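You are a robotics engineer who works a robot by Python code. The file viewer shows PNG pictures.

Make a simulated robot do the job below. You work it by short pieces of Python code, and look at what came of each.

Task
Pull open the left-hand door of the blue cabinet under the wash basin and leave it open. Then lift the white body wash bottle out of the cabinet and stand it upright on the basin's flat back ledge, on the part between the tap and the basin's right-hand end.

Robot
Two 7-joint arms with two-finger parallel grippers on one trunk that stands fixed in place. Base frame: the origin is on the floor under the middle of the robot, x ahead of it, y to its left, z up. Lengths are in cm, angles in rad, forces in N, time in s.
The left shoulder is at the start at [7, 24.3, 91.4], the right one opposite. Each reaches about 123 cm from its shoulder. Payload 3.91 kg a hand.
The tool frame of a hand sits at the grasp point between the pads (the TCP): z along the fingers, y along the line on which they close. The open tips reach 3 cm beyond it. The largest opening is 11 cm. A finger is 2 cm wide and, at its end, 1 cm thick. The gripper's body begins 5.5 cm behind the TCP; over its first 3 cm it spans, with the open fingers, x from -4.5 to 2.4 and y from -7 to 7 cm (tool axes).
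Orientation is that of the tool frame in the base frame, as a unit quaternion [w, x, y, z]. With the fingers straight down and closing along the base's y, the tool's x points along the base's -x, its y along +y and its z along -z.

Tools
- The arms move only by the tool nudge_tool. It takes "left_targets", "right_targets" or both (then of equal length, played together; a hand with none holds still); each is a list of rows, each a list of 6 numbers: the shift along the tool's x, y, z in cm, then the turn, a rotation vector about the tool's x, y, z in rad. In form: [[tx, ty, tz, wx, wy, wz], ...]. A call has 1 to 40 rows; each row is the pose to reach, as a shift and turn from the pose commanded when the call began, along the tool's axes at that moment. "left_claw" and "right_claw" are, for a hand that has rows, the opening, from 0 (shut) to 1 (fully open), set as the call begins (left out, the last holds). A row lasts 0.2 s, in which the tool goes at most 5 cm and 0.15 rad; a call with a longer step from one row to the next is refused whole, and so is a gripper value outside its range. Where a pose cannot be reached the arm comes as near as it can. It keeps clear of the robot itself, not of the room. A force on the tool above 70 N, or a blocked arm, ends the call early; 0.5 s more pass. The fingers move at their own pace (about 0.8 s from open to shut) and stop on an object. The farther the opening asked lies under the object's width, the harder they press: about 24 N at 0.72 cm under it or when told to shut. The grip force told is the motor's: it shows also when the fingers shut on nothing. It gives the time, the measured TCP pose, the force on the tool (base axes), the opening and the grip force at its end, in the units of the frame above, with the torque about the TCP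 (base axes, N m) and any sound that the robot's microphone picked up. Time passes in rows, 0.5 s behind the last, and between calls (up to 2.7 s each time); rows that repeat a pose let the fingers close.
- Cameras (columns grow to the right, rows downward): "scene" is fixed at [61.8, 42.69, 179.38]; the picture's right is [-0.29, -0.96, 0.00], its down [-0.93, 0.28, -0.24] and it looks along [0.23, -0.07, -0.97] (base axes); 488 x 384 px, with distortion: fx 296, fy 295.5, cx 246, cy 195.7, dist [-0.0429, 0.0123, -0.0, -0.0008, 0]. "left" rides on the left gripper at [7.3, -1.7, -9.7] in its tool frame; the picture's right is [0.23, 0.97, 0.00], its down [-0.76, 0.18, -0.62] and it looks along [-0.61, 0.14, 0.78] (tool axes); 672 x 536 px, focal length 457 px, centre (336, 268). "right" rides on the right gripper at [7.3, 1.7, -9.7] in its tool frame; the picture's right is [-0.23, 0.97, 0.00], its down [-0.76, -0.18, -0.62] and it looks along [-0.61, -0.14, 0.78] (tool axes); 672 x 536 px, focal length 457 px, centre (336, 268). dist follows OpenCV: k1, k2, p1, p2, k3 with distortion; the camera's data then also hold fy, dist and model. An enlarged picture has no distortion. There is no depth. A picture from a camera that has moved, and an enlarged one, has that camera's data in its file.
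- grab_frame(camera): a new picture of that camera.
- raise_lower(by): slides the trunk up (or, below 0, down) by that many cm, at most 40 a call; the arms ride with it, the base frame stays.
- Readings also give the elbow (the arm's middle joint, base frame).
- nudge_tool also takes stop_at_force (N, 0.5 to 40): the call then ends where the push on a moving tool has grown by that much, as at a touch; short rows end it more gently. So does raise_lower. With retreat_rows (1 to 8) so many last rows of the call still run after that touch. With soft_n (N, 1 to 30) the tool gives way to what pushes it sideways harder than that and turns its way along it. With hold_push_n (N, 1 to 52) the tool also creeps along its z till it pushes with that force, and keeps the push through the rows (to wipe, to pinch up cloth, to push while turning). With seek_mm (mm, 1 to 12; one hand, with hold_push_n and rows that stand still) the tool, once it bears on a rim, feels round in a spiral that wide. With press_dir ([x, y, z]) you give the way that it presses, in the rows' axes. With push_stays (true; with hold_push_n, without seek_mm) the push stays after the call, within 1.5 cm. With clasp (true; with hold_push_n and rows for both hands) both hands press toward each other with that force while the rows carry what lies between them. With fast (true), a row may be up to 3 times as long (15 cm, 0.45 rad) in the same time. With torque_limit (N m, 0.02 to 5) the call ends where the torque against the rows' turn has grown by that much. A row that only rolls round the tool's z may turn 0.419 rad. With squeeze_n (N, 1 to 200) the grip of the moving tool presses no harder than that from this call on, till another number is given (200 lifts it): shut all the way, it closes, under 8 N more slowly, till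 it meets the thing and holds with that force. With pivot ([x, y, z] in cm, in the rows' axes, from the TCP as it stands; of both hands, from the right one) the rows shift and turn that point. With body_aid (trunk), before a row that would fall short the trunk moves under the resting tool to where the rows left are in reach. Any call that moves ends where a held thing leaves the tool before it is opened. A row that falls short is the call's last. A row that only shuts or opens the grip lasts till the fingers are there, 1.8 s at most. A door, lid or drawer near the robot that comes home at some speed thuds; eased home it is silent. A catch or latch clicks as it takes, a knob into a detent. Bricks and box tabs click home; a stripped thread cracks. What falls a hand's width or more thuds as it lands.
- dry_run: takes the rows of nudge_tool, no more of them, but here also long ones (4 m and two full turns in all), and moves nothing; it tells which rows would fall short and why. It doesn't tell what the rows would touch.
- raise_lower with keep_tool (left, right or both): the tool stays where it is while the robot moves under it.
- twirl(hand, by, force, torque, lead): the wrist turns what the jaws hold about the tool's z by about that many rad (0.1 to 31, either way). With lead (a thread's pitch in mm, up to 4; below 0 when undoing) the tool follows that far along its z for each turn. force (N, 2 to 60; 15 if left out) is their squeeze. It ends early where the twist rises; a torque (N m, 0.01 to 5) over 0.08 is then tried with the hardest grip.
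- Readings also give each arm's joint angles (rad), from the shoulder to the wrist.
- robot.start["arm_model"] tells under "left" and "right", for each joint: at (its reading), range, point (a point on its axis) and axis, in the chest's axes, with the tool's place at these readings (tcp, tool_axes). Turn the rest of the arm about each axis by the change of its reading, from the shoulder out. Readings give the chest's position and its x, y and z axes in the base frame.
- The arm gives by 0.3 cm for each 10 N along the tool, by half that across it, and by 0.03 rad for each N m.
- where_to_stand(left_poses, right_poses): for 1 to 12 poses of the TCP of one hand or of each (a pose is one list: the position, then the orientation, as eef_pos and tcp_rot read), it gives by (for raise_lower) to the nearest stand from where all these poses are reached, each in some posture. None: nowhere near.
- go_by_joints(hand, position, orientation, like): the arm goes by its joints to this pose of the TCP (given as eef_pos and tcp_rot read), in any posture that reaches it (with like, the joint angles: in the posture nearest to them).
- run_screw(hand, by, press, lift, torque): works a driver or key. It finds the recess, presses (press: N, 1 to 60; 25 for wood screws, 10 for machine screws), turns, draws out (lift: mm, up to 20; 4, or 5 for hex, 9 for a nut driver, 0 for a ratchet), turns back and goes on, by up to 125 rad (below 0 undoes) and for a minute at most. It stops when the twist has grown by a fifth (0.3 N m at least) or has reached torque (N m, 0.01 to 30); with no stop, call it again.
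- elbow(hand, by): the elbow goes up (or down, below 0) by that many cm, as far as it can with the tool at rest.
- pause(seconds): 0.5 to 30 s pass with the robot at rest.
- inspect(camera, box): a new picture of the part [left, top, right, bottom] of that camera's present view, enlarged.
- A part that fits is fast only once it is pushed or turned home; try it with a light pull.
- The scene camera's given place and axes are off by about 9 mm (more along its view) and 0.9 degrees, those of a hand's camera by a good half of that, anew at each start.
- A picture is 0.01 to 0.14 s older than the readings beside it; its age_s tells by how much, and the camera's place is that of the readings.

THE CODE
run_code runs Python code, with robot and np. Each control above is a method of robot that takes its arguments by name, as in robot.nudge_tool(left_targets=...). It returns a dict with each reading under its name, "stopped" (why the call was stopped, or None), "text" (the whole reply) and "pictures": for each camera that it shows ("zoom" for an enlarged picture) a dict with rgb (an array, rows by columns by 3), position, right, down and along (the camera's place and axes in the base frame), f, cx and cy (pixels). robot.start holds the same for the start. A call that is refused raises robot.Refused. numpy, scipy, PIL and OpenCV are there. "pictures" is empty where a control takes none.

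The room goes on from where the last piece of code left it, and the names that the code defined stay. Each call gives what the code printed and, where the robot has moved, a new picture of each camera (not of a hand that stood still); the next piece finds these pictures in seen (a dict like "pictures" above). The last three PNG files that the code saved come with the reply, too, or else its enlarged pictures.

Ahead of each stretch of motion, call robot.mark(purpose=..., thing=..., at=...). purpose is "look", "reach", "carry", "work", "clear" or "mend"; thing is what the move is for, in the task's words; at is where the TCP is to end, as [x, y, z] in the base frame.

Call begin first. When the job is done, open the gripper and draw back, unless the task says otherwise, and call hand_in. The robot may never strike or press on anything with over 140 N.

Request:
begin()

```text
The code runs in /workdir/runs/start0.
time_s: 0.0
left_eef_pos: [49.95, 74.84, 109.47]
left_tcp_rot: [0.0, 0.001, 1.0, 0.0]
left_ft_force: [-0.6, -0.9, -0.1]
left_torque: [-0.01, 0.02, 0.02]
left_gripper_width: 11.01
left_grip_force: 0.1
left_joint angles: [1.827, 0.063, 1.07, 1.667, -1.894, -2.011, -1.868]
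left_elbow: [58.68, 31.05, 106.7]
right_eef_pos: [70.57, 1.46, 105.42]
right_tcp_rot: [0.001, 0.0, 1.0, -0.001]
right_ft_force: [0.9, -0.2, 0.1]
right_torque: [0.0, 0.0, -0.04]
right_gripper_width: 11.02
right_grip_force: 0.0
right_joint angles: [1.768, 0.391, -1.173, 1.67, 1.812, -2.012, 1.368]
right_elbow: [56.89, -41.86, 102.9]
trunk travel left (down, up): [-35.9, 58.1]
chest position: [1.03, 0.19, 91.25]
chest axes: [[0.9999, -0.0002, -0.0103], [0.0002, 1.0, -0.0018], [0.0103, 0.0018, 0.9999]]
at 0 s; pictures: scene, right, left
```

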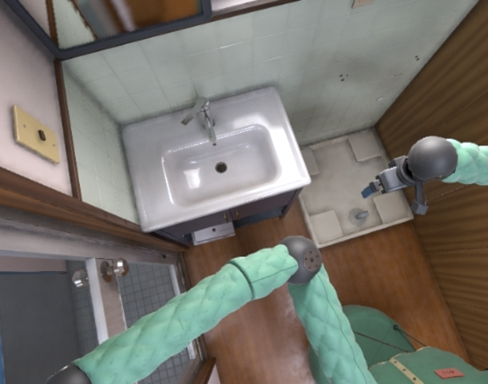

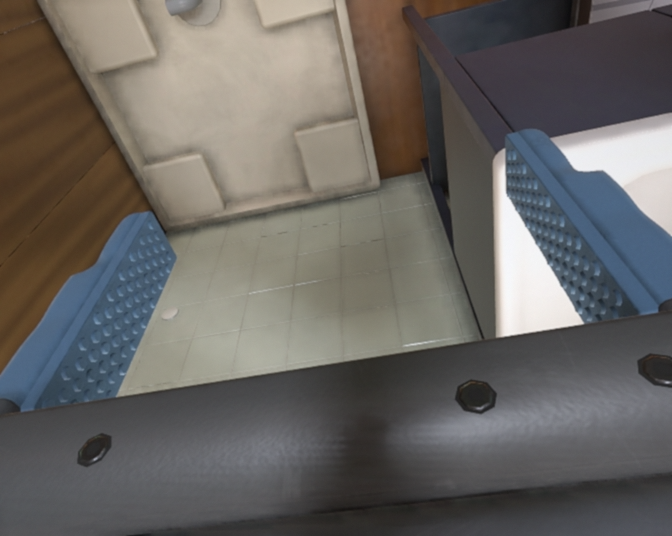

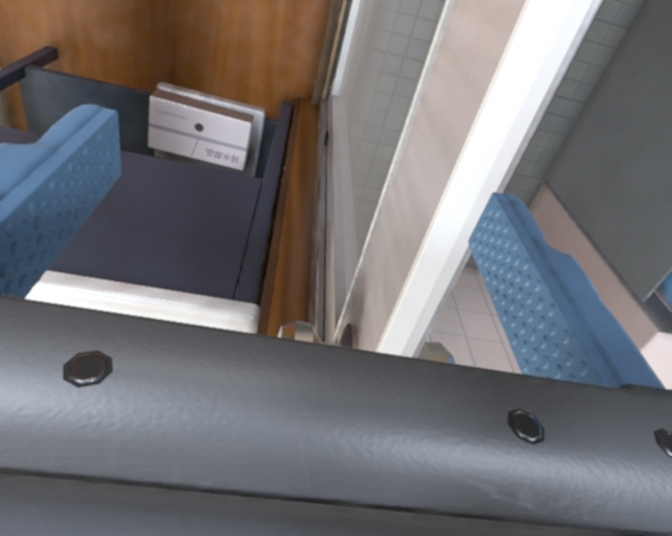

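```python
import json, pprint
from PIL import Image
s=robot.start
print(s.keys())
pprint.pprint(s['arm_model'])
for k,v in s['pictures'].items():
    print(k,{a:b for a,b in v.items() if a!='rgb'})
r=robot.inspect(camera='scene',box=[110,70,330,260])
print(r['text'])
print({a:b for a,b in r['pictures']['zoom'].items() if a!='rgb'}, r['pictures']['zoom']['rgb'].shape)
r=robot.inspect(camera='scene',box=[150,180,310,260])
```

```text
dict_keys(['stopped', 'text', 'time_s', 'left_eef_pos', 'left_tcp_rot', 'left_ft_force', 'left_torque', 'left_gripper_width', 'left_grip_force', 'left_joint angles', 'left_elbow', 'right_eef_pos', 'right_tcp_rot', 'right_ft_force', 'right_torque', 'right_gripper_width', 'right_grip_force', 'right_joint angles', 'right_elbow', 'trunk travel left (down, up)', 'chest position', 'chest axes', 'pictures', 'arm_model'])
{'left': {'at': [1.82788,
                 0.06336,
                 1.06936,
                 1.66731,
                 -1.89316,
                 -2.01062,
                 -1.86733],
          'axis': [[0.0, -1.0, -0.0018],
                   [-0.2642, -0.0018, 0.9645],
                   [-0.9625, -0.0628, -0.2638],
                   [-0.2024, -0.4813, 0.8529],
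                   [0.2724, -0.8642, -0.4231],
                   [0.9563, 0.2916, 0.0201],
                   [-0.0201, -0.0031, 0.9998]],
          'point': [[6.06, 15.42, 0.17],
                    [6.06, 24.08, 0.18],
                    [21.67, 25.1, 4.46],
                    [57.44, 30.73, 16.12],
                    [56.58, 45.07, 24.01],
                    [47.34, 74.41, 38.38],
                    [47.45, 74.43, 32.88]],
          'range': [[-1.15192, 2.96706],
                    [-0.40143, 2.56563],
                    [-2.56563, 2.56563],
                    [0.03491, 2.51327],
                    [-2.86234, 2.86234],
                    [-2.00713, 2.00713],
                    [-3.00197, 3.00197]],
          'slides': [False, False, False, False, False, False, False],
          'tcp': [47.72, 74.47, 19.38],
          'tool_axes': [[-0.9998, 0.0006, -0.0201],
                        [0.0005, 1.0, 0.0031],
                        [0.0201, 0.0031, -0.9998]]},
 'right': {'at': [1.76767,
                  0.39148,
                  -1.17234,
                  1.67045,
                  1.81165,
                  -2.01202,
                  1.36816],
           'axis': [[0.0, -1.0, -0.0018],
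                    [0.2056, 0.0018, -0.9786],
                    [0.9046, -0.3819, 0.1894],
                    [-0.3344, -0.3602, 0.8709],
                    [0.1731, 0.8849, 0.4325],
                    [0.9794, -0.2009, 0.0191],
                    [0.0199, 0.0022, -0.9998]],
           'point': [[6.06, -15.75, 0.11],
                     [6.06, -24.42, 0.09],
                     [20.74, -30.61, 3.17],
                     [55.96, -41.91, 12.02],
                     [62.16, -28.87, 19.79],
                     [68.04, 1.17, 34.47],
                     [68.15, 1.18, 28.98]],
           'range': [[-1.15192, 2.96706],
                     [-0.40143, 2.56563],
                     [-2.56563, 2.56563],
                     [0.03491, 2.51327],
                     [-2.86234, 2.86234],
                     [-2.00713, 2.00713],
                     [-3.00197, 3.00197]],
           'slides': [False, False, False, False, False, False, False],
           'tcp': [68.42, 1.21, 15.48],
           'tool_axes': [[-0.9998, -0.0003, -0.0199],
                         [-0.0003, 1.0, 0.0022],
                         [0.0199, 0.0022, -0.9998]]}}
scene {'position': array([ 61.8 ,  42.69, 179.38]), 'right': array([-0.2856, -0.9583,  0.    ]), 'down': array([-0.9302,  0.2772, -0.2407]), 'along': array([ 0.2307, -0.0687, -0.9706]), 'f': 296.0, 'cx': 246.0, 'cy': 195.7, 'fy': 295.5, 'dist': array([-0.0429,  0.0123, -0.    , -0.0008,  0.    ]), 'model': 'radial', 'age_s': 0.06}
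right {'position': array([ 63.3 ,   3.31, 115.36]), 'right': array([ 2.275e-01,  9.738e-01, -2.000e-04]), 'down': array([ 0.7623, -0.178 ,  0.6223]), 'along': array([ 0.6059, -0.1417, -0.7828]), 'f': 456.9, 'cx': 336.0, 'cy': 268.0, 'age_s': 0.027}
left {'position': array([ 42.64,  73.13, 119.21]), 'right': array([-0.2273,  0.9738,  0.001 ]), 'down': array([0.7628, 0.1774, 0.6219]), 'along': array([ 0.6054,  0.1421, -0.7831]), 'f': 456.9, 'cx': 336.0, 'cy': 268.0, 'age_s': 0.021}
2.00 times; it has an f, cx and cy of its own
{'position': array([ 61.8 ,  42.69, 179.38]), 'right': array([-0.2856, -0.9583,  0.    ]), 'down': array([-0.9302,  0.2772, -0.2407]), 'along': array([ 0.2307, -0.0687, -0.9706]), 'f': 591.5, 'cx': 296.8, 'cy': 255.2, 'age_s': 0.06} (385, 488, 3)
at 0 s; pictures: 002_zoom.png, 003_zoom.png
```

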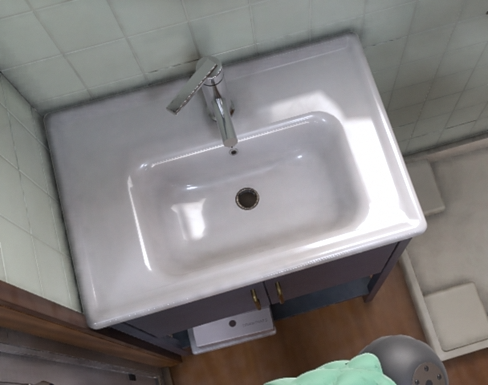

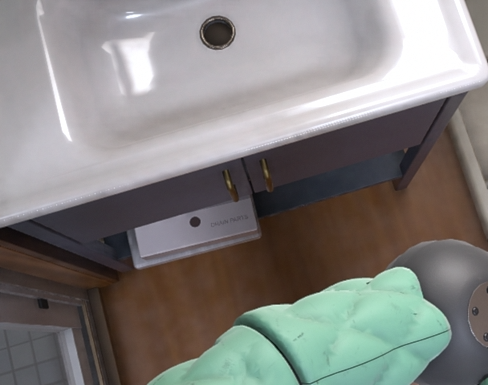

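```python
import cv2
from scipy.spatial.transform import Rotation as Rot
def ray(c,u,v):
    fx=c['f']; fy=c.get('fy',fx)
    if 'dist' in c and c['dist'] is not None:
        K=np.array([[fx,0,c['cx']],[0,fy,c['cy']],[0,0,1.]])
        p=cv2.undistortPoints(np.array([[[u,v]]],float),K,np.array(c['dist'],float))[0,0]
        x,y=p
    else:
        x=(u-c['cx'])/fx; y=(v-c['cy'])/fy
    d=np.array(c['right'])*x+np.array(c['down'])*y+np.array(c['along'])
    return np.array(c['position'],float), d/np.linalg.norm(d)
def proj(c,P):
    d=np.array(P,float)-np.array(c['position'])
    x=d@c['right']/(d@c['along']); y=d@c['down']/(d@c['along'])
    if 'dist' in c and c['dist'] is not None:
        k1,k2,p1,p2,k3=c['dist']; r2=x*x+y*y
        f=1+k1*r2+k2*r2*r2+k3*r2**3
        x,y=x*f+2*p1*x*y+p2*(r2+2*x*x), y*f+p1*(r2+2*y*y)+2*p2*x*y
    return np.array([c['cx']+c['f']*x, c['cy']+c.get('fy',c['f'])*y])
def tri(*obs):
    A=np.zeros((3,3));b=np.zeros(3);rs=[]
    for c,u,v in obs:
        o,d=ray(c,u,v); M=np.eye(3)-np.outer(d,d); A+=M;b+=M@o; rs.append((o,M))
    P=np.linalg.solve(A,b)
    return P,[round(float(np.linalg.norm(M@(P-o))),2) for o,M in rs]
def onplane(c,u,v,ax,val):
    o,d=ray(c,u,v); t=(val-o[ax])/d[ax]; return o+t*d
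def zoom(cam,box,name=None):
    r=robot.inspect(camera=cam,box=box); z=r['pictures']['zoom']
    if name: Image.fromarray(z['rgb']).save(name)
    return z
P0=robot.start['pictures']
np.set_printoptions(precision=2,suppress=True)
zs=zoom('scene',[205,195,265,240],'a.png')
zl=zoom('left',[0,0,336,340],'b.png')
zr=zoom('right',[380,0,672,230],'c.png')
```

```text
at 0 s; pictures: a.png, b.png, c.png
```

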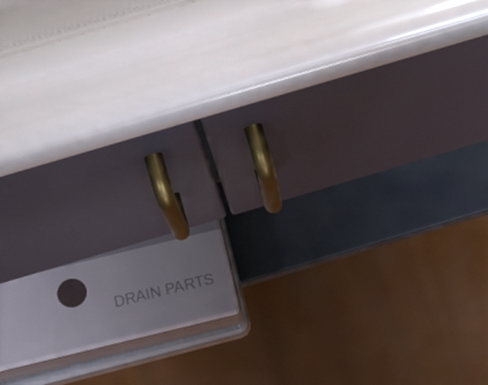

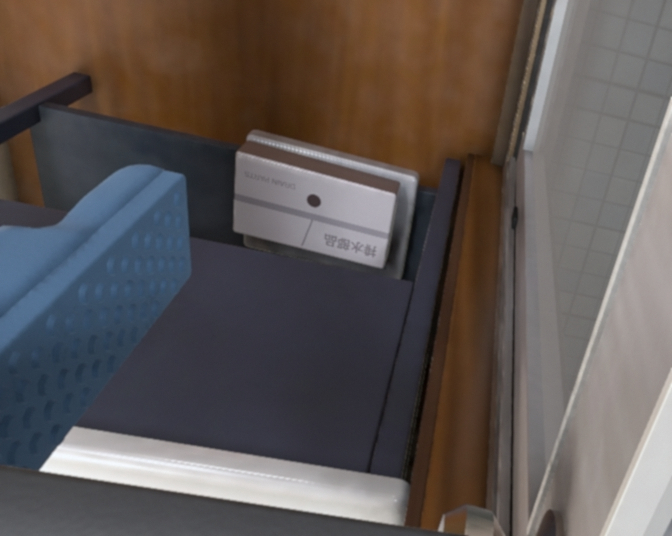

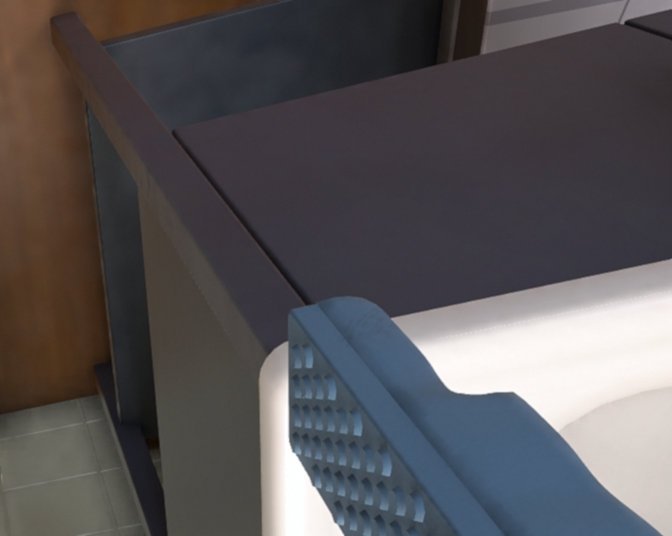

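```python
print('dot',tri((zs,71,292),(zl,314,200)))
print('gap bottom',tri((zs,229,215),(zr,622,22)))
zs2=zoom('scene',[265,165,325,225],'a.png')
zs3=zoom('scene',[135,205,205,260],'b.png')
zs4=zoom('scene',[190,75,290,150],'c.png')
```

```text
dot (array([85.85, 53.16, 23.25]), [0.19, 0.19])
gap bottom (array([84.02, 42.19, 45.14]), [0.23, 0.23])
at 0 s; pictures: a.png, b.png, c.png
```

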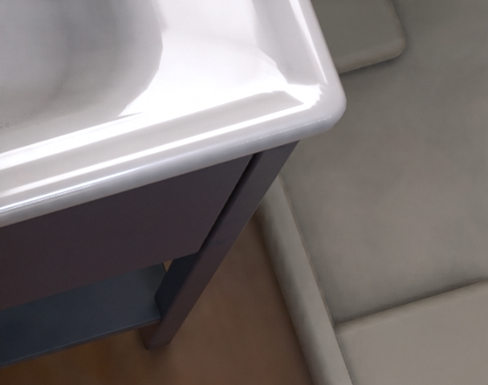

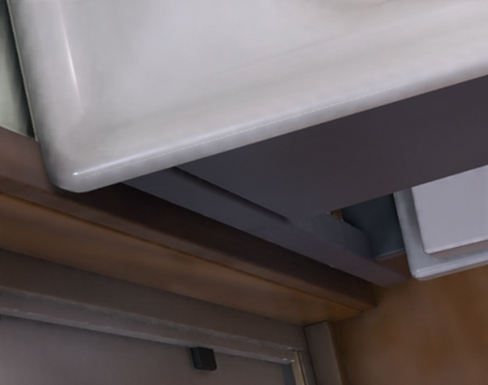

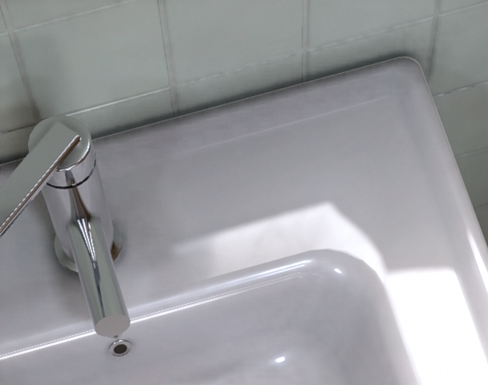

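```python
print('Rdoor bottom right',tri((zs2,198,252),(zr,174,132)))
print('R leg foot inner',tri((zs2,150,349),(zr,75,12),(zl,89,76)), onplane(zs2,150,349,2,0),onplane(zr,75,12,2,0),onplane(zl,89,76,2,0))
print('R leg foot outer',onplane(zs2,166,346,2,0),onplane(zr,54,16,2,0),onplane(zl,75,72,2,0))
print('Ldoor bottom left',tri((zs3,294,220),(zl,412,283)))
print('L leg foot',onplane(zs3,388,285,2,0),onplane(zl,461,162,2,0),onplane(zs3,406,280,2,0),onplane(zl,446,159,2,0))
print('basin FL',tri((zs3,68,190),(zl,409,490)))
print('basin FR',tri((zs2,340,118),(zr,265,360)))
for x in (83,84,85):
    print(x,'Ldoor edge up',onplane(zl,369,471,0,x),onplane(zs3,176,168,0,x),' gap',onplane(zs,198,122,0,x), onplane(zs,229,215,0,x))
    print('  handle posts L',onplane(zs,153,155,0,x),onplane(zs,173,195,0,x),' R',onplane(zs,253,127,0,x),onplane(zs,262,170,0,x))
for z in (82,85,88):
    print(z,'basin',[onplane(zs4,u,v,2,z) for u,v in [(415,60),(88,250),(325,250),(180,120)]],onplane(zs2,340,110,2,z),onplane(zs3,60,180,2,z))
```

```text
Rdoor bottom right (array([83.87, 15.93, 45.96]), [0.21, 0.21])
R leg foot inner (array([83.44, 15.1 ,  3.11]), [0.59, 0.41, 0.35]) [84.04 14.05  0.  ] [84.09 15.84  0.  ] [84.2  13.79  0.  ]
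R leg foot outer [83.88 12.48  0.  ] [83.97 13.83  0.  ] [84.09 11.79  0.  ]
Ldoor bottom left (array([84.62, 68.91, 42.73]), [0.16, 0.16])
L leg foot [84.07 70.77  0.  ] [84.17 71.36  0.  ] [84.04 69.17  0.  ] [84.25 68.89  0.  ]
basin FL (array([83.55, 72.81, 77.68]), [0.07, 0.07])
basin FR (array([83.27, 12.65, 78.61]), [0.36, 0.36])
83 Ldoor edge up [83.   69.52 76.91] [83.   67.29 77.95]  gap [83.   42.44 78.04] [83.   42.17 52.59]
  handle posts L [83.   44.76 73.89] [83.   44.57 62.96]  R [83.   40.13 73.63] [83.   40.04 62.67]
84 Ldoor edge up [84.   69.43 75.86] [84.   68.45 73.17]  gap [84.   42.43 73.26] [84.   42.15 46.61]
  handle posts L [84.   44.86 68.91] [84.   44.66 57.47]  R [84.   40.01 68.64] [84.   39.92 57.16]
85 Ldoor edge up [85.   69.35 74.82] [85.   69.61 68.38]  gap [85.   42.42 68.48] [85.   42.12 40.63]
  handle posts L [85.   44.96 63.94] [85.   44.75 51.97]  R [85.   39.89 63.65] [85.   39.79 51.66]
82 basin [array([122.86,  13.06,  82.  ]), array([114.52,  41.37,  82.  ]), array([109.47,  24.45,  82.  ]), array([123.03,  31.85,  82.  ])] [83.28 13.31 82.  ] [83.17 71.74 82.  ]
85 basin [array([120.98,  13.98,  85.  ]), array([112.89,  41.41,  85.  ]), array([108.  ,  25.01,  85.  ]), array([121.14,  32.19,  85.  ])] [82.62 14.22 85.  ] [82.51 70.84 85.  ]
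88 basin [array([119.1 ,  14.89,  88.  ]), array([111.27,  41.45,  88.  ]), array([106.54,  25.57,  88.  ]), array([119.26,  32.52,  88.  ])] [81.96 15.12 88.  ] [81.86 69.95 88.  ]
at 0 s; pictures: none, as the robot has not moved
```

```python
zs5=zoom('scene',[60,215,230,384],'a.png')
zl2=zoom('left',[230,0,560,380],'b.png')
zs6=zoom('scene',[300,110,488,260],'c.png')
```

```text
at 0 s; pictures: a.png, b.png, c.png
```

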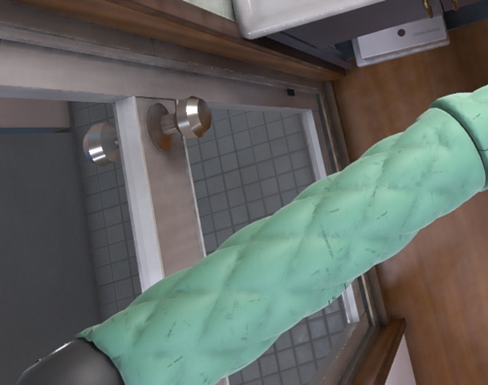

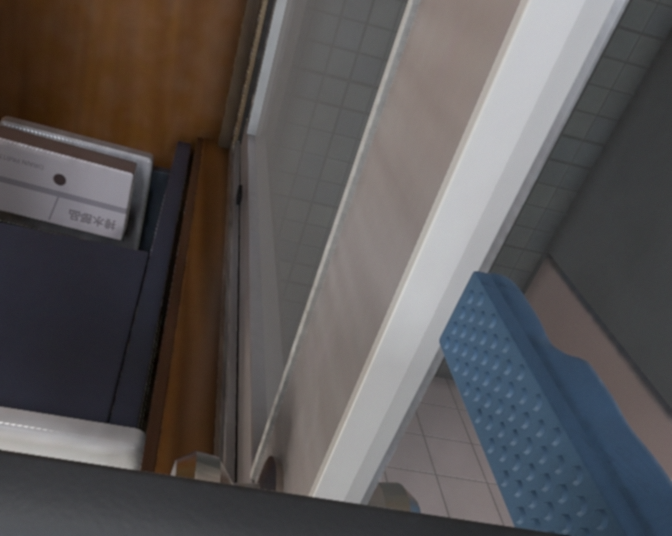

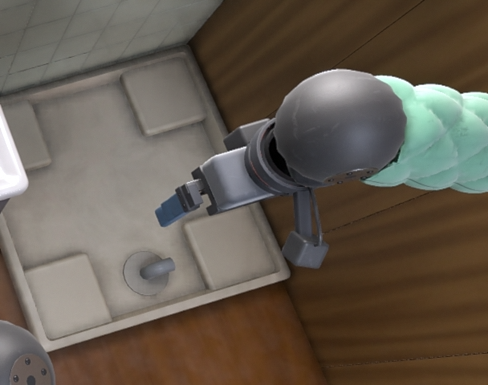

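```python
print('latch',tri((zs5,291,92),(zl2,240,195)))
print('glaz corner',tri((zs5,313,112),(zl2,247,133)))
print('knob',tri((zs5,193,117),(zl2,200,480)))
print('rose',tri((zs5,160,125),(zl2,268,485)))
print('floor', [onplane(zs5,u,v,2,0) for u,v in [(335,80),(347,73),(388,320),(405,320)]])
print('floor', [onplane(zl2,u,v,2,0) for u,v in [(195,140),(220,143),(248,0)]])
print('right wall floor',[onplane(zs6,u,v,2,0) for u,v in [(190,45),(290,280),(320,380),(50,350)]])
S=P0['scene']
print([onplane(S,u,v,2,0) for u,v in [(345,306),(400,330),(420,345)]])
print([onplane(S,u,v,2,30) for u,v in [(345,306),(400,330),(420,345)]])
print(proj(S,[58.68,31.05,106.7]),proj(S,[70.57,1.46,105.42]))
```

```text
latch (array([79.03, 79.83, 30.42]), [0.0, 0.0])
glaz corner (array([74.67, 79.6 , 15.86]), [0.25, 0.25])
knob (array([72.33, 77.  , 92.11]), [0.31, 0.31])
rose (array([72.66, 81.51, 91.35]), [0.4, 0.4])
floor [array([82.26, 75.32,  0.  ]), array([83.15, 71.77,  0.  ]), array([21.39, 76.62,  0.  ]), array([20.18, 72.57,  0.  ])]
floor [array([83.14, 71.87,  0.  ]), array([82.64, 76.42,  0.  ]), array([59.23, 76.33,  0.  ])]
right wall floor [array([125.81, -66.37,   0.  ]), array([ 60.18, -65.46,   0.  ]), array([ 36.08, -62.26,   0.  ]), array([61.04, -3.17,  0.  ])]
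[array([25.14, -6.03,  0.  ]), array([  3.47, -31.73,   0.  ]), array([ -7.39, -39.62,   0.  ])]
[array([31.27,  2.12, 30.  ]), array([ 13.22, -19.28,  30.  ]), array([  4.18, -25.85,  30.  ])]
[296.27 267.26] [387.42 188.89]
at 0 s; pictures: none, as the robot has not moved
```

```python
from scipy.optimize import least_squares
AM=robot.start['arm_model']
def q2R(q): return Rot.from_quat([q[1],q[2],q[3],q[0]]).as_matrix()
def R2q(R):
    x,y,z,w=Rot.from_matrix(R).as_quat(); return [float(w),float(x),float(y),float(z)]
st=robot.start
def fk(q,hand='left',cp=None,ca=None):
    m=AM[hand]
    cp=np.array(st['chest position']) if cp is None else np.array(cp)
    ca=np.array(st['chest axes']).T if ca is None else ca
    R=np.eye(3);t=np.zeros(3);pts=[]
    for i in range(7):
        p=np.array(m['point'][i]);a=np.array(m['axis'][i]);a=a/np.linalg.norm(a)
        pts.append(R@p+t)
        Ri=Rot.from_rotvec(a*(q[i]-m['at'][i])).as_matrix()
        t=R@(p-Ri@p)+t; R=R@Ri
    tcp=R@np.array(m['tcp'])+t; TR=R@np.array(m['tool_axes']).T
    return ca@tcp+cp, ca@TR, [ca@p+cp for p in pts]
q0=np.array(st['left_joint angles'])
p,R,pts=fk(q0);print(p,R,np.array(pts))
def ori(yaw,pitch,roll=0):
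    # camera up; yaw to left, pitch down positive (deg)
    B=np.array([[0,0,1],[0,-1,0],[1,0,0]],float).T
    return Rot.from_euler('z',yaw,degrees=True).as_matrix()@Rot.from_euler('y',pitch,degrees=True).as_matrix()@B@Rot.from_euler('z',roll,degrees=True).as_matrix()
lo=np.array(AM['left']['range'])[:,0];hi=np.array(AM['left']['range'])[:,1]
def ik(P,Rt,qi,dz=0,w=0.02,hand='left'):
    cp=np.array(st['chest position'])+[0,0,dz]
    def f(q):
        p,R,_=fk(q,hand,cp)
        return np.r_[(p-P)/10,Rot.from_matrix(R@Rt.T).as_rotvec()*3,w*(q-qi)]
    s=least_squares(f,np.clip(qi,lo+1e-3,hi-1e-3),bounds=(lo,hi))
    return s.x,np.linalg.norm(s.fun[:6])
rng=np.random.default_rng(0)
sols=[]
for i in range(40):
    q,e=ik(np.array([72,44.8,63]),ori(0,10),rng.uniform(lo,hi))
    if e<0.02: sols.append(q)
for q in sorted(sols,key=lambda q:q[2]): print(q,fk(q)[2][3])
print(fk(np.zeros(7)))
```

```text
[ 49.    74.67 109.94] [[-1.    0.    0.01]
 [ 0.    1.    0.  ]
 [-0.01  0.   -1.  ]] [[  7.09  15.61  91.33]
 [  7.1   24.27  91.32]
 [ 22.75  25.29  95.43]
 [ 58.65  30.92 106.67]
 [ 57.9   45.28 114.54]
 [ 48.85  74.66 128.95]
 [ 48.89  74.66 123.45]]
[ 1.94  1.25 -2.56  2.14  2.62  0.94  2.19] [25.72 75.03 95.12]
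[ 1.3   1.37 -1.82  2.14 -0.47 -0.84 -1.19] [20.44 76.6  86.67]
[ 1.01  1.38 -1.5   2.14  2.7   0.81  1.88] [19.06 76.65 84.18]
[ 0.85  1.37 -1.32  2.14  2.71  0.8   1.83] [18.29 76.6  82.71]
[ 0.84  1.37 -1.32  2.14 -0.43 -0.8  -1.31] [18.27 76.6  82.67]
[ 0.38  1.31 -0.79  2.14 -0.37 -0.75 -1.48] [15.59 75.89 77.15]
[ 0.12  1.2  -0.46  2.14  2.86  0.7   1.45] [12.98 74.12 70.87]
[ 0.12  1.2  -0.45  2.14  2.86  0.7   1.45] [12.94 74.08 70.78]
[-0.03  1.   -0.19  2.14 -0.1  -0.66 -2.05] [ 9.94 69.34 61.36]
[-0.05  0.56  0.11  2.14 -2.86  0.7   0.33] [ 8.53 53.32 45.59]
[-0.05  0.56  0.11  2.14 -2.86  0.7   0.33] [ 8.52 53.31 45.59]
[-0.05  0.56  0.11  2.14 -2.86  0.7   0.33] [ 8.52 53.29 45.58]
[-0.97  2.13  0.2   2.14  2.6   1.08  2.47] [ 33.26  69.8  104.75]
[-0.02  0.4   0.2   2.14 -2.76  0.76  0.08] [ 9.71 45.92 41.71]
[ 0.02  0.24  0.29  2.14  0.46 -0.83  3.  ] [11.69 38.38 39.2 ]
[ 0.02  0.24  0.29  2.14  0.46 -0.83  3.  ] [11.7  38.38 39.2 ]
[ 0.06  0.14  0.35  2.14 -2.65  0.88 -0.28] [13.57 33.   38.23]
[-1.15  1.91  0.51  2.14  2.62  0.95  2.22] [26.65 74.56 96.48]
[-1.15  1.91  0.51  2.14 -0.53 -0.95 -0.92] [26.65 74.56 96.48]
[ 0.2  -0.16  0.57  2.14 -2.6   1.06 -0.66] [21.08 17.52 39.4 ]
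[ 0.41 -0.4   0.83  2.14  0.52 -1.23  2.17] [29.8   5.66 45.77]
[ 0.41 -0.4   0.83  2.14  0.52 -1.23  2.17] [29.8   5.66 45.77]
[ 0.41 -0.4   0.83  2.14 -2.62  1.23 -0.98] [29.81  5.66 45.77]
[ 0.41 -0.4   0.83  2.14  0.52 -1.23  2.17] [29.8   5.66 45.77]
[ 1.74 -0.4   2.31  2.14  0.   -1.62  0.9 ] [57.66  5.65 97.17]
[ 1.94 -0.17  2.57  2.14 -0.16 -1.6   0.57] [ 58.26  17.17 107.74]
(array([  7.11,  24.25, -31.66]), array([[-1.,  0., -0.],
       [ 0.,  1., -0.],
       [ 0., -0., -1.]]), [array([ 7.09, 15.61, 91.33]), array([ 7.09, 24.27, 91.33]), array([ 7.09, 24.27, 75.11]), array([10.81, 24.27, 37.26]), array([ 7.1 , 24.27, 21.29]), array([  7.11,  24.26, -12.66]), array([  7.11,  24.25, -18.16])])
at 0 s; pictures: none, as the robot has not moved
```

```python
from scipy.spatial.transform import Slerp
cur={'p':np.array(st['left_eef_pos'],float),'R':q2R(st['left_tcp_rot'])}
def rows_from(poses,p0=None,R0=None):
    p0=cur['p'] if p0 is None else p0; R0=cur['R'] if R0 is None else R0
    return [[float(v) for v in np.r_[R0.T@(np.array(p)-p0),Rot.from_matrix(R0.T@R).as_rotvec()]] for p,R in poses]
def steps(poses,p0=None,R0=None):
    p0=cur['p'] if p0 is None else p0; R0=cur['R'] if R0 is None else R0
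    L=[(p0,R0)]+list(poses)
    return max(np.linalg.norm(b[0]-a[0]) for a,b in zip(L,L[1:])),max(Rot.from_matrix(a[1].T@b[1]).magnitude() for a,b in zip(L,L[1:]))
print(ori(0,90,180))
for sg in (1,-1):
    poses=[(cur['p']+(np.array([68,45,64])-cur['p'])*t, ori(0,90-80*t,sg*180*(1-t))) for t in np.linspace(0,1,31)[1:]]
    print(steps(poses))
    r=robot.dry_run(left_targets=rows_from(poses)); print(r)
    q=q0.copy()
    for i,(p,R) in enumerate(poses):
        q,e=ik(p,R,q)
        if i%3==2: print(i,q,round(e,3),fk(q)[2][3],fk(q)[2][5])
```

```text
[[-1. -0.  0.]
 [-0.  1.  0.]
 [-0. -0. -1.]]
(np.float64(1.9101335031876805), 0.11641828873106724)
{'stopped': None, 'text': "left hand would fall short: row 30 (row 30: the arm would meet the robot's body; short by 1.1 cm and 3.508 rad; another posture of the arm reaches the last pose; with body_aid the robot looks for a place from which the rows are in reach)", 'left hand would fall short': "row 30 (row 30: the arm would meet the robot's body; short by 1.1 cm and 3.508 rad; another posture of the arm reaches the last pose; with body_aid the robot looks for a place from which the rows are in reach)", 'pictures': {}}
2 [ 1.77 -0.01  1.12  1.78 -1.74 -2.   -1.51] 0.0 [ 59.79  27.28 103.64] [ 49.11  71.86 123.74]
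5 [ 1.74 -0.08  1.17  1.9  -1.59 -1.97 -1.17] 0.0 [ 60.3   23.35 101.63] [ 48.32  68.87 118.64]
8 [ 1.72 -0.16  1.26  2.01 -1.43 -1.92 -0.84] 0.0 [ 60.29  19.18 100.4 ] [ 47.64  65.89 113.19]
11 [ 1.72 -0.24  1.36  2.11 -1.27 -1.86 -0.53] 0.0 [59.81 15.06 99.97] [ 47.1  62.9 107.4]
14 [ 1.74 -0.31  1.5   2.19 -1.1  -1.78 -0.24] 0.0 [ 58.98  11.39 100.28] [ 46.76  59.92 101.29]
17 [ 1.77 -0.36  1.67  2.26 -0.9  -1.7   0.01] 0.0 [ 58.04   8.6  101.17] [46.66 56.93 94.9 ]
20 [ 1.81 -0.39  1.86  2.29 -0.69 -1.64  0.22] 0.0 [ 57.29   7.1  102.47] [46.83 53.95 88.27]
23 [ 1.85 -0.38  2.07  2.3  -0.48 -1.61  0.4 ] 0.0 [ 57.02   7.31 103.9 ] [47.31 50.96 81.42]
26 [ 1.88 -0.33  2.28  2.28 -0.28 -1.63  0.54] 0.0 [ 57.41   9.52 105.07] [48.12 47.98 74.42]
29 [ 1.89 -0.24  2.48  2.23 -0.13 -1.69  0.67] 0.0 [ 58.39  13.64 105.23] [49.29 45.   67.3 ]
(np.float64(1.9101335031876805), 0.11458802485277324)
{'stopped': None, 'text': 'left hand would fall short: row 13, 14, 15, 16, 17, 18, 19, 20, 21, 22, 23, 24, 25, 26 (row 13: joint 6, 7 at its end (1 is at the shoulder); short by 0.9 cm and 0.07 rad; another posture of the arm reaches the last pose; with body_aid the robot looks for a place from which the rows are in reach)', 'left hand would fall short': 'row 13, 14, 15, 16, 17, 18, 19, 20, 21, 22, 23, 24, 25, 26 (row 13: joint 6, 7 at its end (1 is at the shoulder); short by 0.9 cm and 0.07 rad; another posture of the arm reaches the last pose; with body_aid the robot looks for a place from which the rows are in reach)', 'pictures': {}}
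2 [ 1.81 -0.02  1.16  1.78 -1.77 -1.95 -2.13] 0.0 [ 59.33  26.32 105.65] [ 49.11  71.85 123.74]
5 [ 1.8  -0.1   1.23  1.9  -1.63 -1.91 -2.43] 0.0 [ 59.61  22.17 104.59] [ 48.32  68.87 118.64]
8 [ 1.77 -0.17  1.3   2.01 -1.46 -1.87 -2.73] 0.0 [ 59.76  18.45 102.76] [ 47.64  65.88 113.19]
11 [ 1.61 -0.21  1.27  2.11 -1.2  -1.97 -3.  ] 0.0 [60.63 16.45 94.56] [ 47.1  62.9 107.4]
14 [ 1.32 -0.26  1.14  2.19 -0.78 -2.01 -3.  ] 0.396 [58.93 13.59 79.64] [ 48.69  57.87 100.61]
17 [ 0.98 -0.24  0.99  2.27 -0.29 -2.01 -3.  ] 0.424 [52.36 14.55 63.14] [48.04 54.56 92.9 ]
20 [ 0.48  0.1   0.68  2.29  0.41 -1.92 -2.64] 0.0 [34.16 32.14 45.03] [46.83 53.95 88.27]
23 [ 0.31  0.06  0.62  2.3   0.47 -1.62 -2.92] 0.0 [26.56 29.86 41.06] [47.31 50.96 81.42]
26 [ 0.06  0.23  0.44  2.28  0.53 -1.18 -3.  ] 0.0 [13.68 38.33 39.4 ] [48.12 47.98 74.42]
29 [-0.1   0.44  0.23  2.22  0.38 -0.76 -3.  ] 0.0 [ 5.83 48.08 42.65] [49.28 45.   67.3 ]
at 0 s; pictures: scene
```

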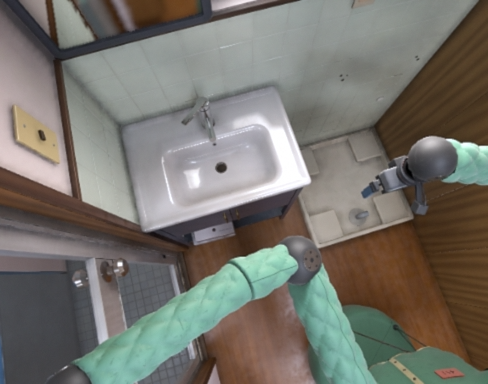

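```python
HG=np.array([84.1,68.7]); hrel=np.array([-3.2,-23.9])
def hpos(th,z=63,HG=HG,hrel=hrel):
    t=np.radians(-th); c,s_=np.cos(t),np.sin(t)
    return np.r_[HG+np.array([c*hrel[0]-s_*hrel[1],s_*hrel[0]+c*hrel[1]]),z]
def dens(keys,p0,R0,dp=2.5,dr=0.1):
    out=[]
    for p,R in keys:
        p=np.array(p,float)
        n=int(np.ceil(max(np.linalg.norm(p-p0)/dp,Rot.from_matrix(R0.T@R).magnitude()/dr,1)))
        sl=Slerp([0,1],Rot.from_matrix([R0,R]))
        out+=[(p0+(p-p0)*t,sl(t).as_matrix()) for t in np.linspace(0,1,n+1)[1:]]
        p0,R0=p,R
    return out
def sim(keys,q,dz=0,p0=None,R0=None):
    p0=cur['p'] if p0 is None else p0; R0=cur['R'] if R0 is None else R0
    for k in keys:
        em=0
        for p,R in dens([k],p0,R0):
            q,e=ik(p,R,q,dz); em=max(em,e)
        p0,R0=np.array(k[0],float),k[1]
        pts=fk(q,'left',np.array(st['chest position'])+[0,0,dz])[2]
        print(p0,q,round(em,2),'elb',pts[3].round(0),'wr',pts[5].round(0))
    return q
pit=20
app=[(cur['p']+(np.array([70,45,67])-cur['p'])*t, ori(0,90-(90-pit)*t,180*(1-t))) for t in np.linspace(0,1,7)[1:]]
arc=[(hpos(th),ori(-20*th/80,pit)) for th in (0,20,40,60,80)]
rest=[([54,70,65],ori(-20,pit)),([54,55,62],ori(0,15)),([75,52,57],ori(10,10)),([95,55,54],ori(10,10)),([72,50,58],ori(10,10)),([72,40,96],ori(0,10)),([114,25,93],ori(0,10)),([114,25,89],ori(0,10))]
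q=sim(app+arc+rest,q0.copy())
print(np.array(fk(np.array(st['right_joint angles']),'right')[2]))
```

```text
[ 53.29  69.87 102.39] [ 1.75 -0.05  1.15  1.84 -1.66 -1.99 -1.28] 0.0 elb [ 60.  25. 102.] wr [ 49.  70. 121.]
[56.63 64.89 95.31] [ 1.71 -0.18  1.26  2.01 -1.43 -1.91 -0.71] 0.0 elb [ 60.  18. 100.] wr [ 49.  65. 113.]
[59.98 59.92 88.23] [ 1.71 -0.31  1.43  2.14 -1.18 -1.79 -0.18] 0.0 elb [59. 11. 99.] wr [ 49.  60. 104.]
[63.32 54.95 81.16] [ 1.85 -0.4   1.77  2.23 -0.93 -1.58  0.21] 0.0 elb [ 57.   6. 105.] wr [49. 55. 94.]
[66.66 49.97 74.08] [ 1.93 -0.4   2.1   2.27 -0.61 -1.47  0.52] 0.0 elb [ 55.   6. 108.] wr [50. 50. 84.]
[70. 45. 67.] [ 1.97 -0.32  2.41  2.23 -0.29 -1.48  0.77] 0.0 elb [ 56.  10. 109.] wr [52. 45. 73.]
[80.9 44.8 63. ] [ 1.9  -0.3   2.43  1.98 -0.25 -1.29  0.8 ] 0.0 elb [ 58.  11. 106.] wr [63. 45. 69.]
[72.92 47.34 63.  ] [ 1.88 -0.24  2.39  2.1  -0.34 -1.52  0.75] 0.0 elb [ 58.  14. 105.] wr [55. 49. 69.]
[66.29 52.45 63.  ] [ 1.83 -0.14  2.3   2.14 -0.48 -1.74  0.7 ] 0.0 elb [ 60.  20. 103.] wr [49. 56. 70.]
[61.8  59.52 63.  ] [ 1.76 -0.    2.19  2.09 -0.62 -1.9   0.67] 0.0 elb [61. 27. 99.] wr [45. 64. 70.]
[60.01 67.7  63.  ] [ 1.7   0.14  2.1   1.94 -0.73 -2.    0.67] 0.0 elb [60. 35. 96.] wr [43. 74. 70.]
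[54. 70. 65.] [ 1.8   0.26  2.11  1.99 -0.92 -2.01  0.53] 0.0 elb [ 58.  41. 101.] wr [37. 76. 72.]
[54. 55. 62.] [ 1.9   0.13  2.43  2.32 -0.49 -1.88  0.42] 0.0 elb [ 58.  34. 106.] wr [36. 55. 67.]
[75. 52. 57.] [ 1.83 -0.08  2.57  1.98 -0.02 -1.47  0.58] 0.0 elb [ 60.  22. 102.] wr [57. 49. 60.]
[95. 55. 54.] [ 1.73 -0.02  2.57  1.47 -0.02 -1.09  0.59] 0.0 elb [61. 25. 97.] wr [77. 52. 57.]
[72. 50. 58.] [ 1.84 -0.13  2.57  2.07  0.   -1.53  0.6 ] 0.0 elb [ 60.  19. 103.] wr [54. 47. 61.]
[72. 40. 96.] [ 2.55 -0.4   2.47  2.3  -0.5  -1.2   0.83] 0.0 elb [ 38.   5. 132.] wr [53. 40. 99.]
[114.  25.  93.] [ 2.12 -0.35  2.56  1.26 -0.31 -0.5   0.93] 0.1 elb [ 53.   8. 116.] wr [95. 25. 96.]
[114.  25.  89.] [ 2.07 -0.36  2.54  1.27 -0.24 -0.54  0.89] 0.0 elb [ 54.   7. 113.] wr [95. 25. 92.]
[[  7.09 -15.56  91.33]
 [  7.09 -24.23  91.32]
 [ 21.8  -30.41  94.27]
 [ 57.11 -41.68 102.78]
 [ 63.39 -28.63 110.46]
 [ 69.43   1.45 125.01]
 [ 69.48   1.44 119.51]]
at 0 s; pictures: none, as the robot has not moved
```

```python
# hand outline points in the tool frame
HP=np.array([[x,y,z] for x in(-1,1) for y in(-6.5,6.5) for z in(3,)]+[[x,y,z] for x in(-4.5,2.4) for y in(-7,7) for z in(-5.5,-8.5)]+[[10.5,y,z] for y in(-5,1.5) for z in(-8,-14)])
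def jpath(qa,qb,dz=0,n=11):
    cp=np.array(st['chest position'])+[0,0,dz]
    pa=fk(qa,'left',cp)[0];pb=fk(qb,'left',cp)[0];u=(pb-pa)/np.linalg.norm(pb-pa)
    for t in np.linspace(0,1,n):
        q=qa+(qb-qa)*t;p,R,pts=fk(q,'left',cp);H=HP@R.T+p
        d=p-pa;dev=np.linalg.norm(d-(d@u)*u)
        print(round(t,2),p.round(0),'dev',round(dev),'z',R[:,2],'elb',pts[3].round(0),'wr',pts[5].round(0),'max x,y',H[:,:2].max(0).round(1))
Pt=np.array([68,45,66.]);Rt=ori(0,10)
for like in ([0.1,0.05,0.4,2.2,0.5,-0.95,2.7],[0.2,-0.16,0.57,2.14,0.54,-1.06,2.48],[0.1,0.05,0.4,2.2,-2.6,0.95,-0.4],[-0.05,0.7,0.05,2.14,0.2,-0.7,-2.6]):
    q,e=ik(Pt,Rt,np.array(like));print('\n',q,round(e,3))
    jpath(q0,q)
```

```text
[ 0.07  0.04  0.45  2.24  0.53 -1.02  2.76] 0.0
0.0 [ 49.  75. 110.] dev 0 z [ 0.01  0.   -1.  ] elb [ 59.  31. 107.] wr [ 49.  75. 129.] max x,y [53.5 81.7]
0.1 [ 53.  77. 105.] dev 5 z [ 0.04  0.21 -0.98] elb [61. 31. 98.] wr [ 52.  73. 124.] max x,y [59.4 83.4]
0.2 [ 56.  78. 101.] dev 9 z [ 0.09  0.41 -0.91] elb [61. 30. 88.] wr [ 54.  70. 118.] max x,y [63.9 84.1]
0.3 [60. 78. 97.] dev 13 z [ 0.17  0.57 -0.8 ] elb [60. 30. 79.] wr [ 57.  68. 112.] max x,y [66.9 83.4]
0.4 [63. 78. 94.] dev 15 z [ 0.29  0.68 -0.67] elb [57. 30. 70.] wr [ 58.  65. 106.] max x,y [70.6 81.7]
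0.5 [67. 75. 90.] dev 16 z [ 0.43  0.73 -0.53] elb [52. 30. 62.] wr [ 59.  62. 100.] max x,y [74.  78.9]
0.6 [70. 72. 86.] dev 17 z [ 0.59  0.69 -0.41] elb [47. 29. 55.] wr [59. 58. 94.] max x,y [75.9 74.6]
0.7 [72. 66. 81.] dev 15 z [ 0.74  0.59 -0.32] elb [40. 29. 48.] wr [58. 55. 87.] max x,y [76.4 70.2]
0.8 [72. 60. 76.] dev 12 z [ 0.87  0.42 -0.26] elb [32. 29. 43.] wr [56. 52. 81.] max x,y [75.6 65.2]
0.9 [71. 52. 71.] dev 7 z [ 0.95  0.22 -0.21] elb [23. 28. 40.] wr [53. 48. 75.] max x,y [74.9 59.4]
1.0 [68. 45. 66.] dev 0 z [ 0.98  0.   -0.17] elb [14. 28. 38.] wr [49. 45. 69.] max x,y [71.1 52. ]

 [ 0.18 -0.16  0.59  2.24  0.55 -1.14  2.53] 0.0
0.0 [ 49.  75. 110.] dev 0 z [ 0.01  0.   -1.  ] elb [ 59.  31. 107.] wr [ 49.  75. 129.] max x,y [53.5 81.7]
0.1 [ 54.  76. 105.] dev 5 z [ 0.06  0.19 -0.98] elb [61. 30. 98.] wr [ 53.  72. 124.] max x,y [60.1 82.5]
0.2 [ 58.  76. 100.] dev 9 z [ 0.14  0.35 -0.93] elb [61. 28. 90.] wr [ 56.  69. 118.] max x,y [65.3 82.3]
0.3 [62. 76. 96.] dev 12 z [ 0.24  0.49 -0.84] elb [60. 27. 81.] wr [ 58.  66. 112.] max x,y [69.1 81. ]
0.4 [66. 74. 91.] dev 15 z [ 0.36  0.57 -0.74] elb [58. 26. 72.] wr [ 59.  63. 105.] max x,y [73.3 78.7]
0.5 [69. 72. 87.] dev 16 z [ 0.5   0.6  -0.63] elb [54. 25. 64.] wr [60. 60. 99.] max x,y [76.5 75.2]
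0.6 [72. 68. 83.] dev 16 z [ 0.64  0.56 -0.52] elb [49. 23. 57.] wr [60. 57. 92.] max x,y [78.1 70.7]
0.7 [73. 63. 78.] dev 14 z [ 0.77  0.47 -0.43] elb [43. 22. 51.] wr [58. 54. 86.] max x,y [78.  67.2]
0.8 [73. 57. 74.] dev 11 z [ 0.88  0.33 -0.34] elb [36. 21. 46.] wr [56. 51. 80.] max x,y [76.6 63. ]
0.9 [71. 51. 69.] dev 6 z [ 0.95  0.17 -0.26] elb [28. 19. 42.] wr [53. 48. 74.] max x,y [74.5 58.5]
1.0 [68. 45. 66.] dev 0 z [ 0.98  0.   -0.17] elb [20. 18. 39.] wr [49. 45. 69.] max x,y [71.1 52. ]

 [ 0.07  0.05  0.44  2.24 -2.61  1.01 -0.37] 0.0
0.0 [ 49.  75. 110.] dev 0 z [ 0.01  0.   -1.  ] elb [ 59.  31. 107.] wr [ 49.  75. 129.] max x,y [53.5 81.7]
0.1 [ 46.  78. 106.] dev 6 z [-0.3  0.3 -0.9] elb [61. 31. 98.] wr [ 52.  73. 124.] max x,y [54.  85.5]
0.2 [ 44.  81. 106.] dev 8 z [-0.56  0.54 -0.62] elb [61. 31. 88.] wr [ 54.  70. 118.] max x,y [52.9 87.2]
0.3 [ 43.  81. 108.] dev 8 z [-0.69  0.69 -0.22] elb [60. 30. 79.] wr [ 56.  68. 112.] max x,y [53.1 85.9]
0.4 [ 46.  79. 111.] dev 4 z [-0.62  0.75  0.22] elb [57. 30. 70.] wr [ 58.  65. 106.] max x,y [56.9 82. ]
0.5 [ 51.  75. 111.] dev 3 z [-0.38  0.71  0.59] elb [52. 30. 62.] wr [ 59.  62. 100.] max x,y [61.9 80.3]
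0.6 [ 58.  70. 109.] dev 8 z [-0.01  0.61  0.79] elb [47. 30. 55.] wr [59. 59. 94.] max x,y [66.4 76.4]
0.7 [ 65.  64. 102.] dev 12 z [0.4  0.46 0.8 ] elb [40. 29. 48.] wr [58. 55. 87.] max x,y [70.8 70.9]
0.8 [70. 57. 92.] dev 13 z [0.75 0.29 0.6 ] elb [32. 29. 43.] wr [56. 52. 81.] max x,y [75.3 64.5]
0.9 [71. 51. 80.] dev 9 z [0.96 0.13 0.25] elb [23. 29. 40.] wr [53. 48. 75.] max x,y [75.4 57.8]
1.0 [68. 45. 66.] dev 0 z [ 0.98  0.   -0.17] elb [14. 29. 38.] wr [49. 45. 69.] max x,y [71.1 52. ]

 [-0.13  0.72  0.11  2.24  0.21 -0.72 -2.59] 0.0
0.0 [ 49.  75. 110.] dev 0 z [ 0.01  0.   -1.  ] elb [ 59.  31. 107.] wr [ 49.  75. 129.] max x,y [53.5 81.7]
0.1 [ 49.  80. 106.] dev 6 z [-0.03  0.26 -0.97] elb [60. 34. 97.] wr [ 49.  75. 124.] max x,y [53.7 86.7]
0.2 [ 48.  83. 104.] dev 11 z [-0.08  0.52 -0.85] elb [59. 37. 87.] wr [ 50.  74. 120.] max x,y [54.4 90.7]
0.3 [ 49.  86. 103.] dev 13 z [-0.1   0.75 -0.65] elb [57. 41. 77.] wr [ 51.  72. 116.] max x,y [56.3 92.5]
0.4 [ 51.  86. 104.] dev 13 z [-0.05  0.92 -0.4 ] elb [52. 44. 68.] wr [ 52.  69. 112.] max x,y [59.3 91.5]
0.5 [ 56.  84. 104.] dev 13 z [ 0.1   0.99 -0.14] elb [46. 47. 61.] wr [ 54.  65. 107.] max x,y [63.4 87.6]
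0.6 [ 62.  80. 102.] dev 14 z [0.32 0.95 0.06] elb [39. 50. 55.] wr [ 56.  62. 101.] max x,y [68.1 84.5]
0.7 [67. 73. 97.] dev 14 z [0.57 0.8  0.15] elb [30. 52. 51.] wr [56. 57. 94.] max x,y [74.2 79.1]
0.8 [71. 64. 88.] dev 13 z [0.81 0.58 0.13] elb [22. 55. 49.] wr [56. 53. 86.] max x,y [77.5 71.3]
0.9 [72. 55. 77.] dev 9 z [ 0.95  0.3  -0.  ] elb [13. 58. 49.] wr [54. 49. 78.] max x,y [76.6 61.8]
1.0 [68. 45. 66.] dev 0 z [ 0.98  0.   -0.17] elb [ 5. 60. 51.] wr [49. 45. 69.] max x,y [71.1 52. ]
at 0 s; pictures: none, as the robot has not moved
```

```python
via=(np.array([54,58,96.]),ori(0,70,115))
qv=sim([via],q0.copy())
Pt=np.array([67,45,66.]);Rt=ori(-10,10)
q,e=ik(Pt,Rt,np.array([0.1,0.05,0.4,2.2,0.6,-0.95,2.6]));print(q,e)
jpath(qv,q)
pit=10
arc=[(hpos(th),ori(-10-10*th/80,pit)) for th in (0,20,40,60,80)]
rest=[([54,70,64],ori(-20,pit)),([54,55,62],ori(-5,10)),([75,52,57],ori(0,10)),([95,55,54],ori(0,10)),([72,50,58],ori(0,10))]
q=sim(arc+rest,q,0,Pt,Rt)
q=sim([([72,50,93],ori(0,10)),([95,32,93],ori(-15,10)),([114,25,93],ori(-20,10)),([114,25,89],ori(-20,10))],q,35,np.array([72,50,93.]),ori(0,10))
z=zoom('scene',[300,270,488,384],'a.png')
```

```text
[54. 58. 96.] [ 1.68 -0.3   1.19  2.12 -1.53 -1.95 -0.64] 0.0 elb [59. 12. 99.] wr [ 47.  58. 114.]
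[ 0.05  0.11  0.48  2.23  0.78 -1.07  2.66] 4.6895548630030496e-05
0.0 [54. 58. 96.] dev 0 z [ 0.34  0.   -0.94] elb [59. 12. 99.] wr [ 47.  58. 114.] max x,y [61. 65.]
0.1 [56. 62. 93.] dev 5 z [ 0.39  0.2  -0.9 ] elb [60. 14. 90.] wr [ 49.  58. 110.] max x,y [63.1 66.6]
0.2 [58. 66. 91.] dev 9 z [ 0.44  0.38 -0.81] elb [60. 16. 82.] wr [ 49.  58. 106.] max x,y [64.9 67.8]
0.3 [60. 68. 89.] dev 12 z [ 0.5   0.52 -0.69] elb [58. 18. 73.] wr [ 50.  58. 103.] max x,y [66.5 71.2]
0.4 [62. 69. 88.] dev 14 z [ 0.58  0.6  -0.56] elb [55. 20. 65.] wr [51. 57. 99.] max x,y [67.9 72.6]
0.5 [65. 68. 87.] dev 15 z [ 0.67  0.61 -0.42] elb [50. 22. 58.] wr [52. 56. 95.] max x,y [69.3 72.1]
0.6 [67. 65. 84.] dev 15 z [ 0.78  0.54 -0.31] elb [44. 24. 52.] wr [52. 55. 90.] max x,y [70.7 70.1]
0.7 [69. 62. 81.] dev 13 z [ 0.88  0.41 -0.23] elb [37. 26. 46.] wr [52. 54. 85.] max x,y [72.1 66.9]
0.8 [70. 57. 77.] dev 10 z [ 0.95  0.24 -0.19] elb [30. 28. 42.] wr [52. 52. 80.] max x,y [73.2 63.2]
0.9 [69. 51. 72.] dev 6 z [ 0.98  0.04 -0.18] elb [22. 30. 39.] wr [51. 50. 75.] max x,y [72.6 58.9]
1.0 [67. 45. 66.] dev 0 z [ 0.97 -0.17 -0.17] elb [13. 32. 38.] wr [49. 48. 69.] max x,y [71.2 53.5]
[80.9 44.8 63. ] [ 0.24  0.12  0.38  1.93  0.72 -0.96  2.59] 0.0 elb [23. 32. 40.] wr [62. 48. 66.]
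[72.92 47.34 63.  ] [ 0.11  0.16  0.46  2.06  0.86 -1.01  2.56] 0.0 elb [16. 35. 39.] wr [55. 51. 66.]
[66.29 52.45 63.  ] [ 0.01  0.23  0.57  2.1   1.06 -1.05  2.5 ] 0.0 elb [11. 38. 39.] wr [48. 57. 66.]
[61.8  59.52 63.  ] [-0.05  0.3   0.7   2.05  1.27 -1.11  2.4 ] 0.0 elb [ 8. 43. 40.] wr [44. 65. 66.]
[60.01 67.7  63.  ] [-0.04  0.39  0.8   1.91  1.43 -1.19  2.29] 0.0 elb [ 8. 47. 42.] wr [42. 74. 66.]
[54. 70. 64.] [-0.12  0.39  0.9   1.95  1.51 -1.24  2.28] 0.0 elb [ 4. 48. 43.] wr [36. 76. 67.]
[54. 55. 62.] [-0.15  0.09  0.76  2.28  1.04 -1.06  2.51] 0.0 elb [ 2. 32. 38.] wr [35. 57. 65.]
[75. 52. 57.] [ 0.15  0.02  0.55  1.95  0.7  -0.9   2.49] 0.0 elb [18. 28. 38.] wr [56. 52. 60.]
[95. 55. 54.] [ 0.46  0.11  0.46  1.44  0.71 -0.7   2.36] 0.0 elb [34. 32. 45.] wr [76. 55. 57.]
[72. 50. 58.] [ 0.11 -0.01  0.55  2.04  0.67 -0.93  2.51] 0.0 elb [16. 26. 38.] wr [53. 50. 61.]
[72. 50. 93.] [ 0.11 -0.01  0.55  2.04  0.67 -0.93  2.51] 0.0 elb [16. 26. 73.] wr [53. 50. 96.]
[95. 32. 93.] [ 0.42 -0.05  0.29  1.62  0.64 -0.84  2.4 ] 0.0 elb [32. 23. 78.] wr [77. 37. 96.]
[114.  25.  93.] [ 0.77 -0.03  0.21  1.02  0.79 -0.64  2.18] 0.0 elb [47. 24. 90.] wr [96. 31. 96.]
[114.  25.  89.] [ 0.76 -0.02  0.22  0.95  0.88 -0.59  2.08] 0.0 elb [47. 24. 90.] wr [96. 31. 92.]
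at 0 s; pictures: a.png
```

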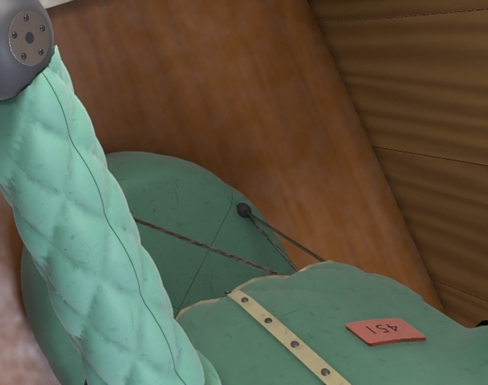

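```python
def upd(r,show=True):
    cur['p']=np.array(r['left_eef_pos'],float);cur['R']=q2R(r['left_tcp_rot']);cur['q']=np.array(r['left_joint angles']);cur['r']=r
    if show: print(r['text'])
    return r
def ease(n,a=0.25,b=0.25):
    t=(np.arange(n)+0.5)/n
    v=np.minimum(1,np.minimum((t+0.02)/a if a else 1+0*t,(1.02-t)/b if b else 1+0*t))
    return np.cumsum(v)/v.sum()
pv=np.array([52,55,96.])
poses=[(cur['p']+(pv-cur['p'])*t, ori(0,90-20*t,180-65*t)) for t in ease(11,0.25,0.1)]
print(steps(poses))
d=robot.dry_run(left_targets=rows_from(poses));print(d['text'])
if 'would fall short' not in d['text']:
    robot.mark(purpose='reach',thing='handle of the left-hand door of the blue cabinet',at=[80.5,44.8,63])
    r=upd(robot.nudge_tool(left_targets=rows_from(poses),left_claw=0.38))
    Pt=np.array([67,47,69.]);Rt=ori(-10,5)
    q,e=ik(Pt,Rt,np.array([0.1,0.05,0.5,2.2,0.7,-1.0,2.55]));print(q,e)
    jpath(cur['q'],q)
```

```text
(np.float64(2.5252583548569683), 0.12453078583166241)
every row is in reach
time_s: 3.4
left_eef_pos: [51.93, 54.77, 96.15]
left_tcp_rot: [0.147, -0.531, 0.83, -0.092]
left_ft_force: [-0.2, 0.0, 0.2]
left_torque: [-0.01, 0.01, 0.02]
left_gripper_width: 4.2
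left_grip_force: 0.1
left_joint angles: [1.799, -0.38, 1.262, 2.211, -1.63, -1.847, -0.684]
left_elbow: [56.93, 7.41, 104.25]
right_eef_pos: [70.54, 1.5, 105.41]
right_tcp_rot: [0.0, 0.0, 1.0, -0.001]
right_ft_force: [0.4, -0.3, -0.7]
right_torque: [-0.01, -0.01, -0.02]
right_gripper_width: 11.02
right_grip_force: 0.0
right_joint angles: [1.768, 0.389, -1.173, 1.669, 1.812, -2.014, 1.368]
right_elbow: [56.7, -41.62, 103.0]
left joints allow a turn about the tool's z of: [1.571, -3.665]
trunk travel left (down, up): [-35.9, 58.1]
chest position: [1.03, 0.09, 91.31]
chest axes: [[1.0, -0.0001, -0.0099], [0.0001, 1.0, 0.0001], [0.0099, -0.0001, 1.0]]
[ 0.1   0.09  0.54  2.22  0.86 -1.07  2.59] 3.583285638934613e-05
0.0 [51. 55. 97.] dev 0 z [ 0.35  0.   -0.94] elb [ 57.   7. 104.] wr [ 44.  55. 114.] max x,y [58.  61.9]
0.1 [53. 60. 94.] dev 6 z [ 0.41  0.21 -0.89] elb [59. 10. 96.] wr [ 46.  56. 111.] max x,y [60.6 63.9]
0.2 [55. 64. 92.] dev 10 z [ 0.46  0.4  -0.8 ] elb [60. 12. 87.] wr [ 47.  56. 107.] max x,y [62.7 66.2]
0.3 [58. 67. 91.] dev 14 z [ 0.51  0.54 -0.67] elb [59. 15. 78.] wr [ 48.  56. 103.] max x,y [64.2 70.4]
0.4 [60. 68. 90.] dev 16 z [ 0.59  0.62 -0.51] elb [56. 17. 70.] wr [ 49.  56. 100.] max x,y [65.5 72.4]
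0.5 [63. 68. 89.] dev 17 z [ 0.68  0.63 -0.36] elb [52. 19. 62.] wr [50. 56. 96.] max x,y [66.9 72.4]
0.6 [65. 66. 87.] dev 16 z [ 0.79  0.57 -0.24] elb [47. 22. 55.] wr [50. 55. 91.] max x,y [68.4 70.8]
0.7 [67. 63. 84.] dev 15 z [ 0.89  0.43 -0.15] elb [40. 24. 48.] wr [51. 54. 87.] max x,y [71.3 68. ]
0.8 [69. 58. 80.] dev 11 z [ 0.96  0.25 -0.1 ] elb [33. 26. 44.] wr [51. 53. 82.] max x,y [72.7 64.6]
0.9 [69. 53. 75.] dev 6 z [ 1.    0.04 -0.09] elb [24. 29. 40.] wr [50. 52. 76.] max x,y [71.9 60.6]
1.0 [67. 47. 69.] dev 0 z [ 0.98 -0.17 -0.09] elb [15. 31. 38.] wr [48. 50. 71.] max x,y [71.2 55.4]
at 3 s; pictures: scene, left
```

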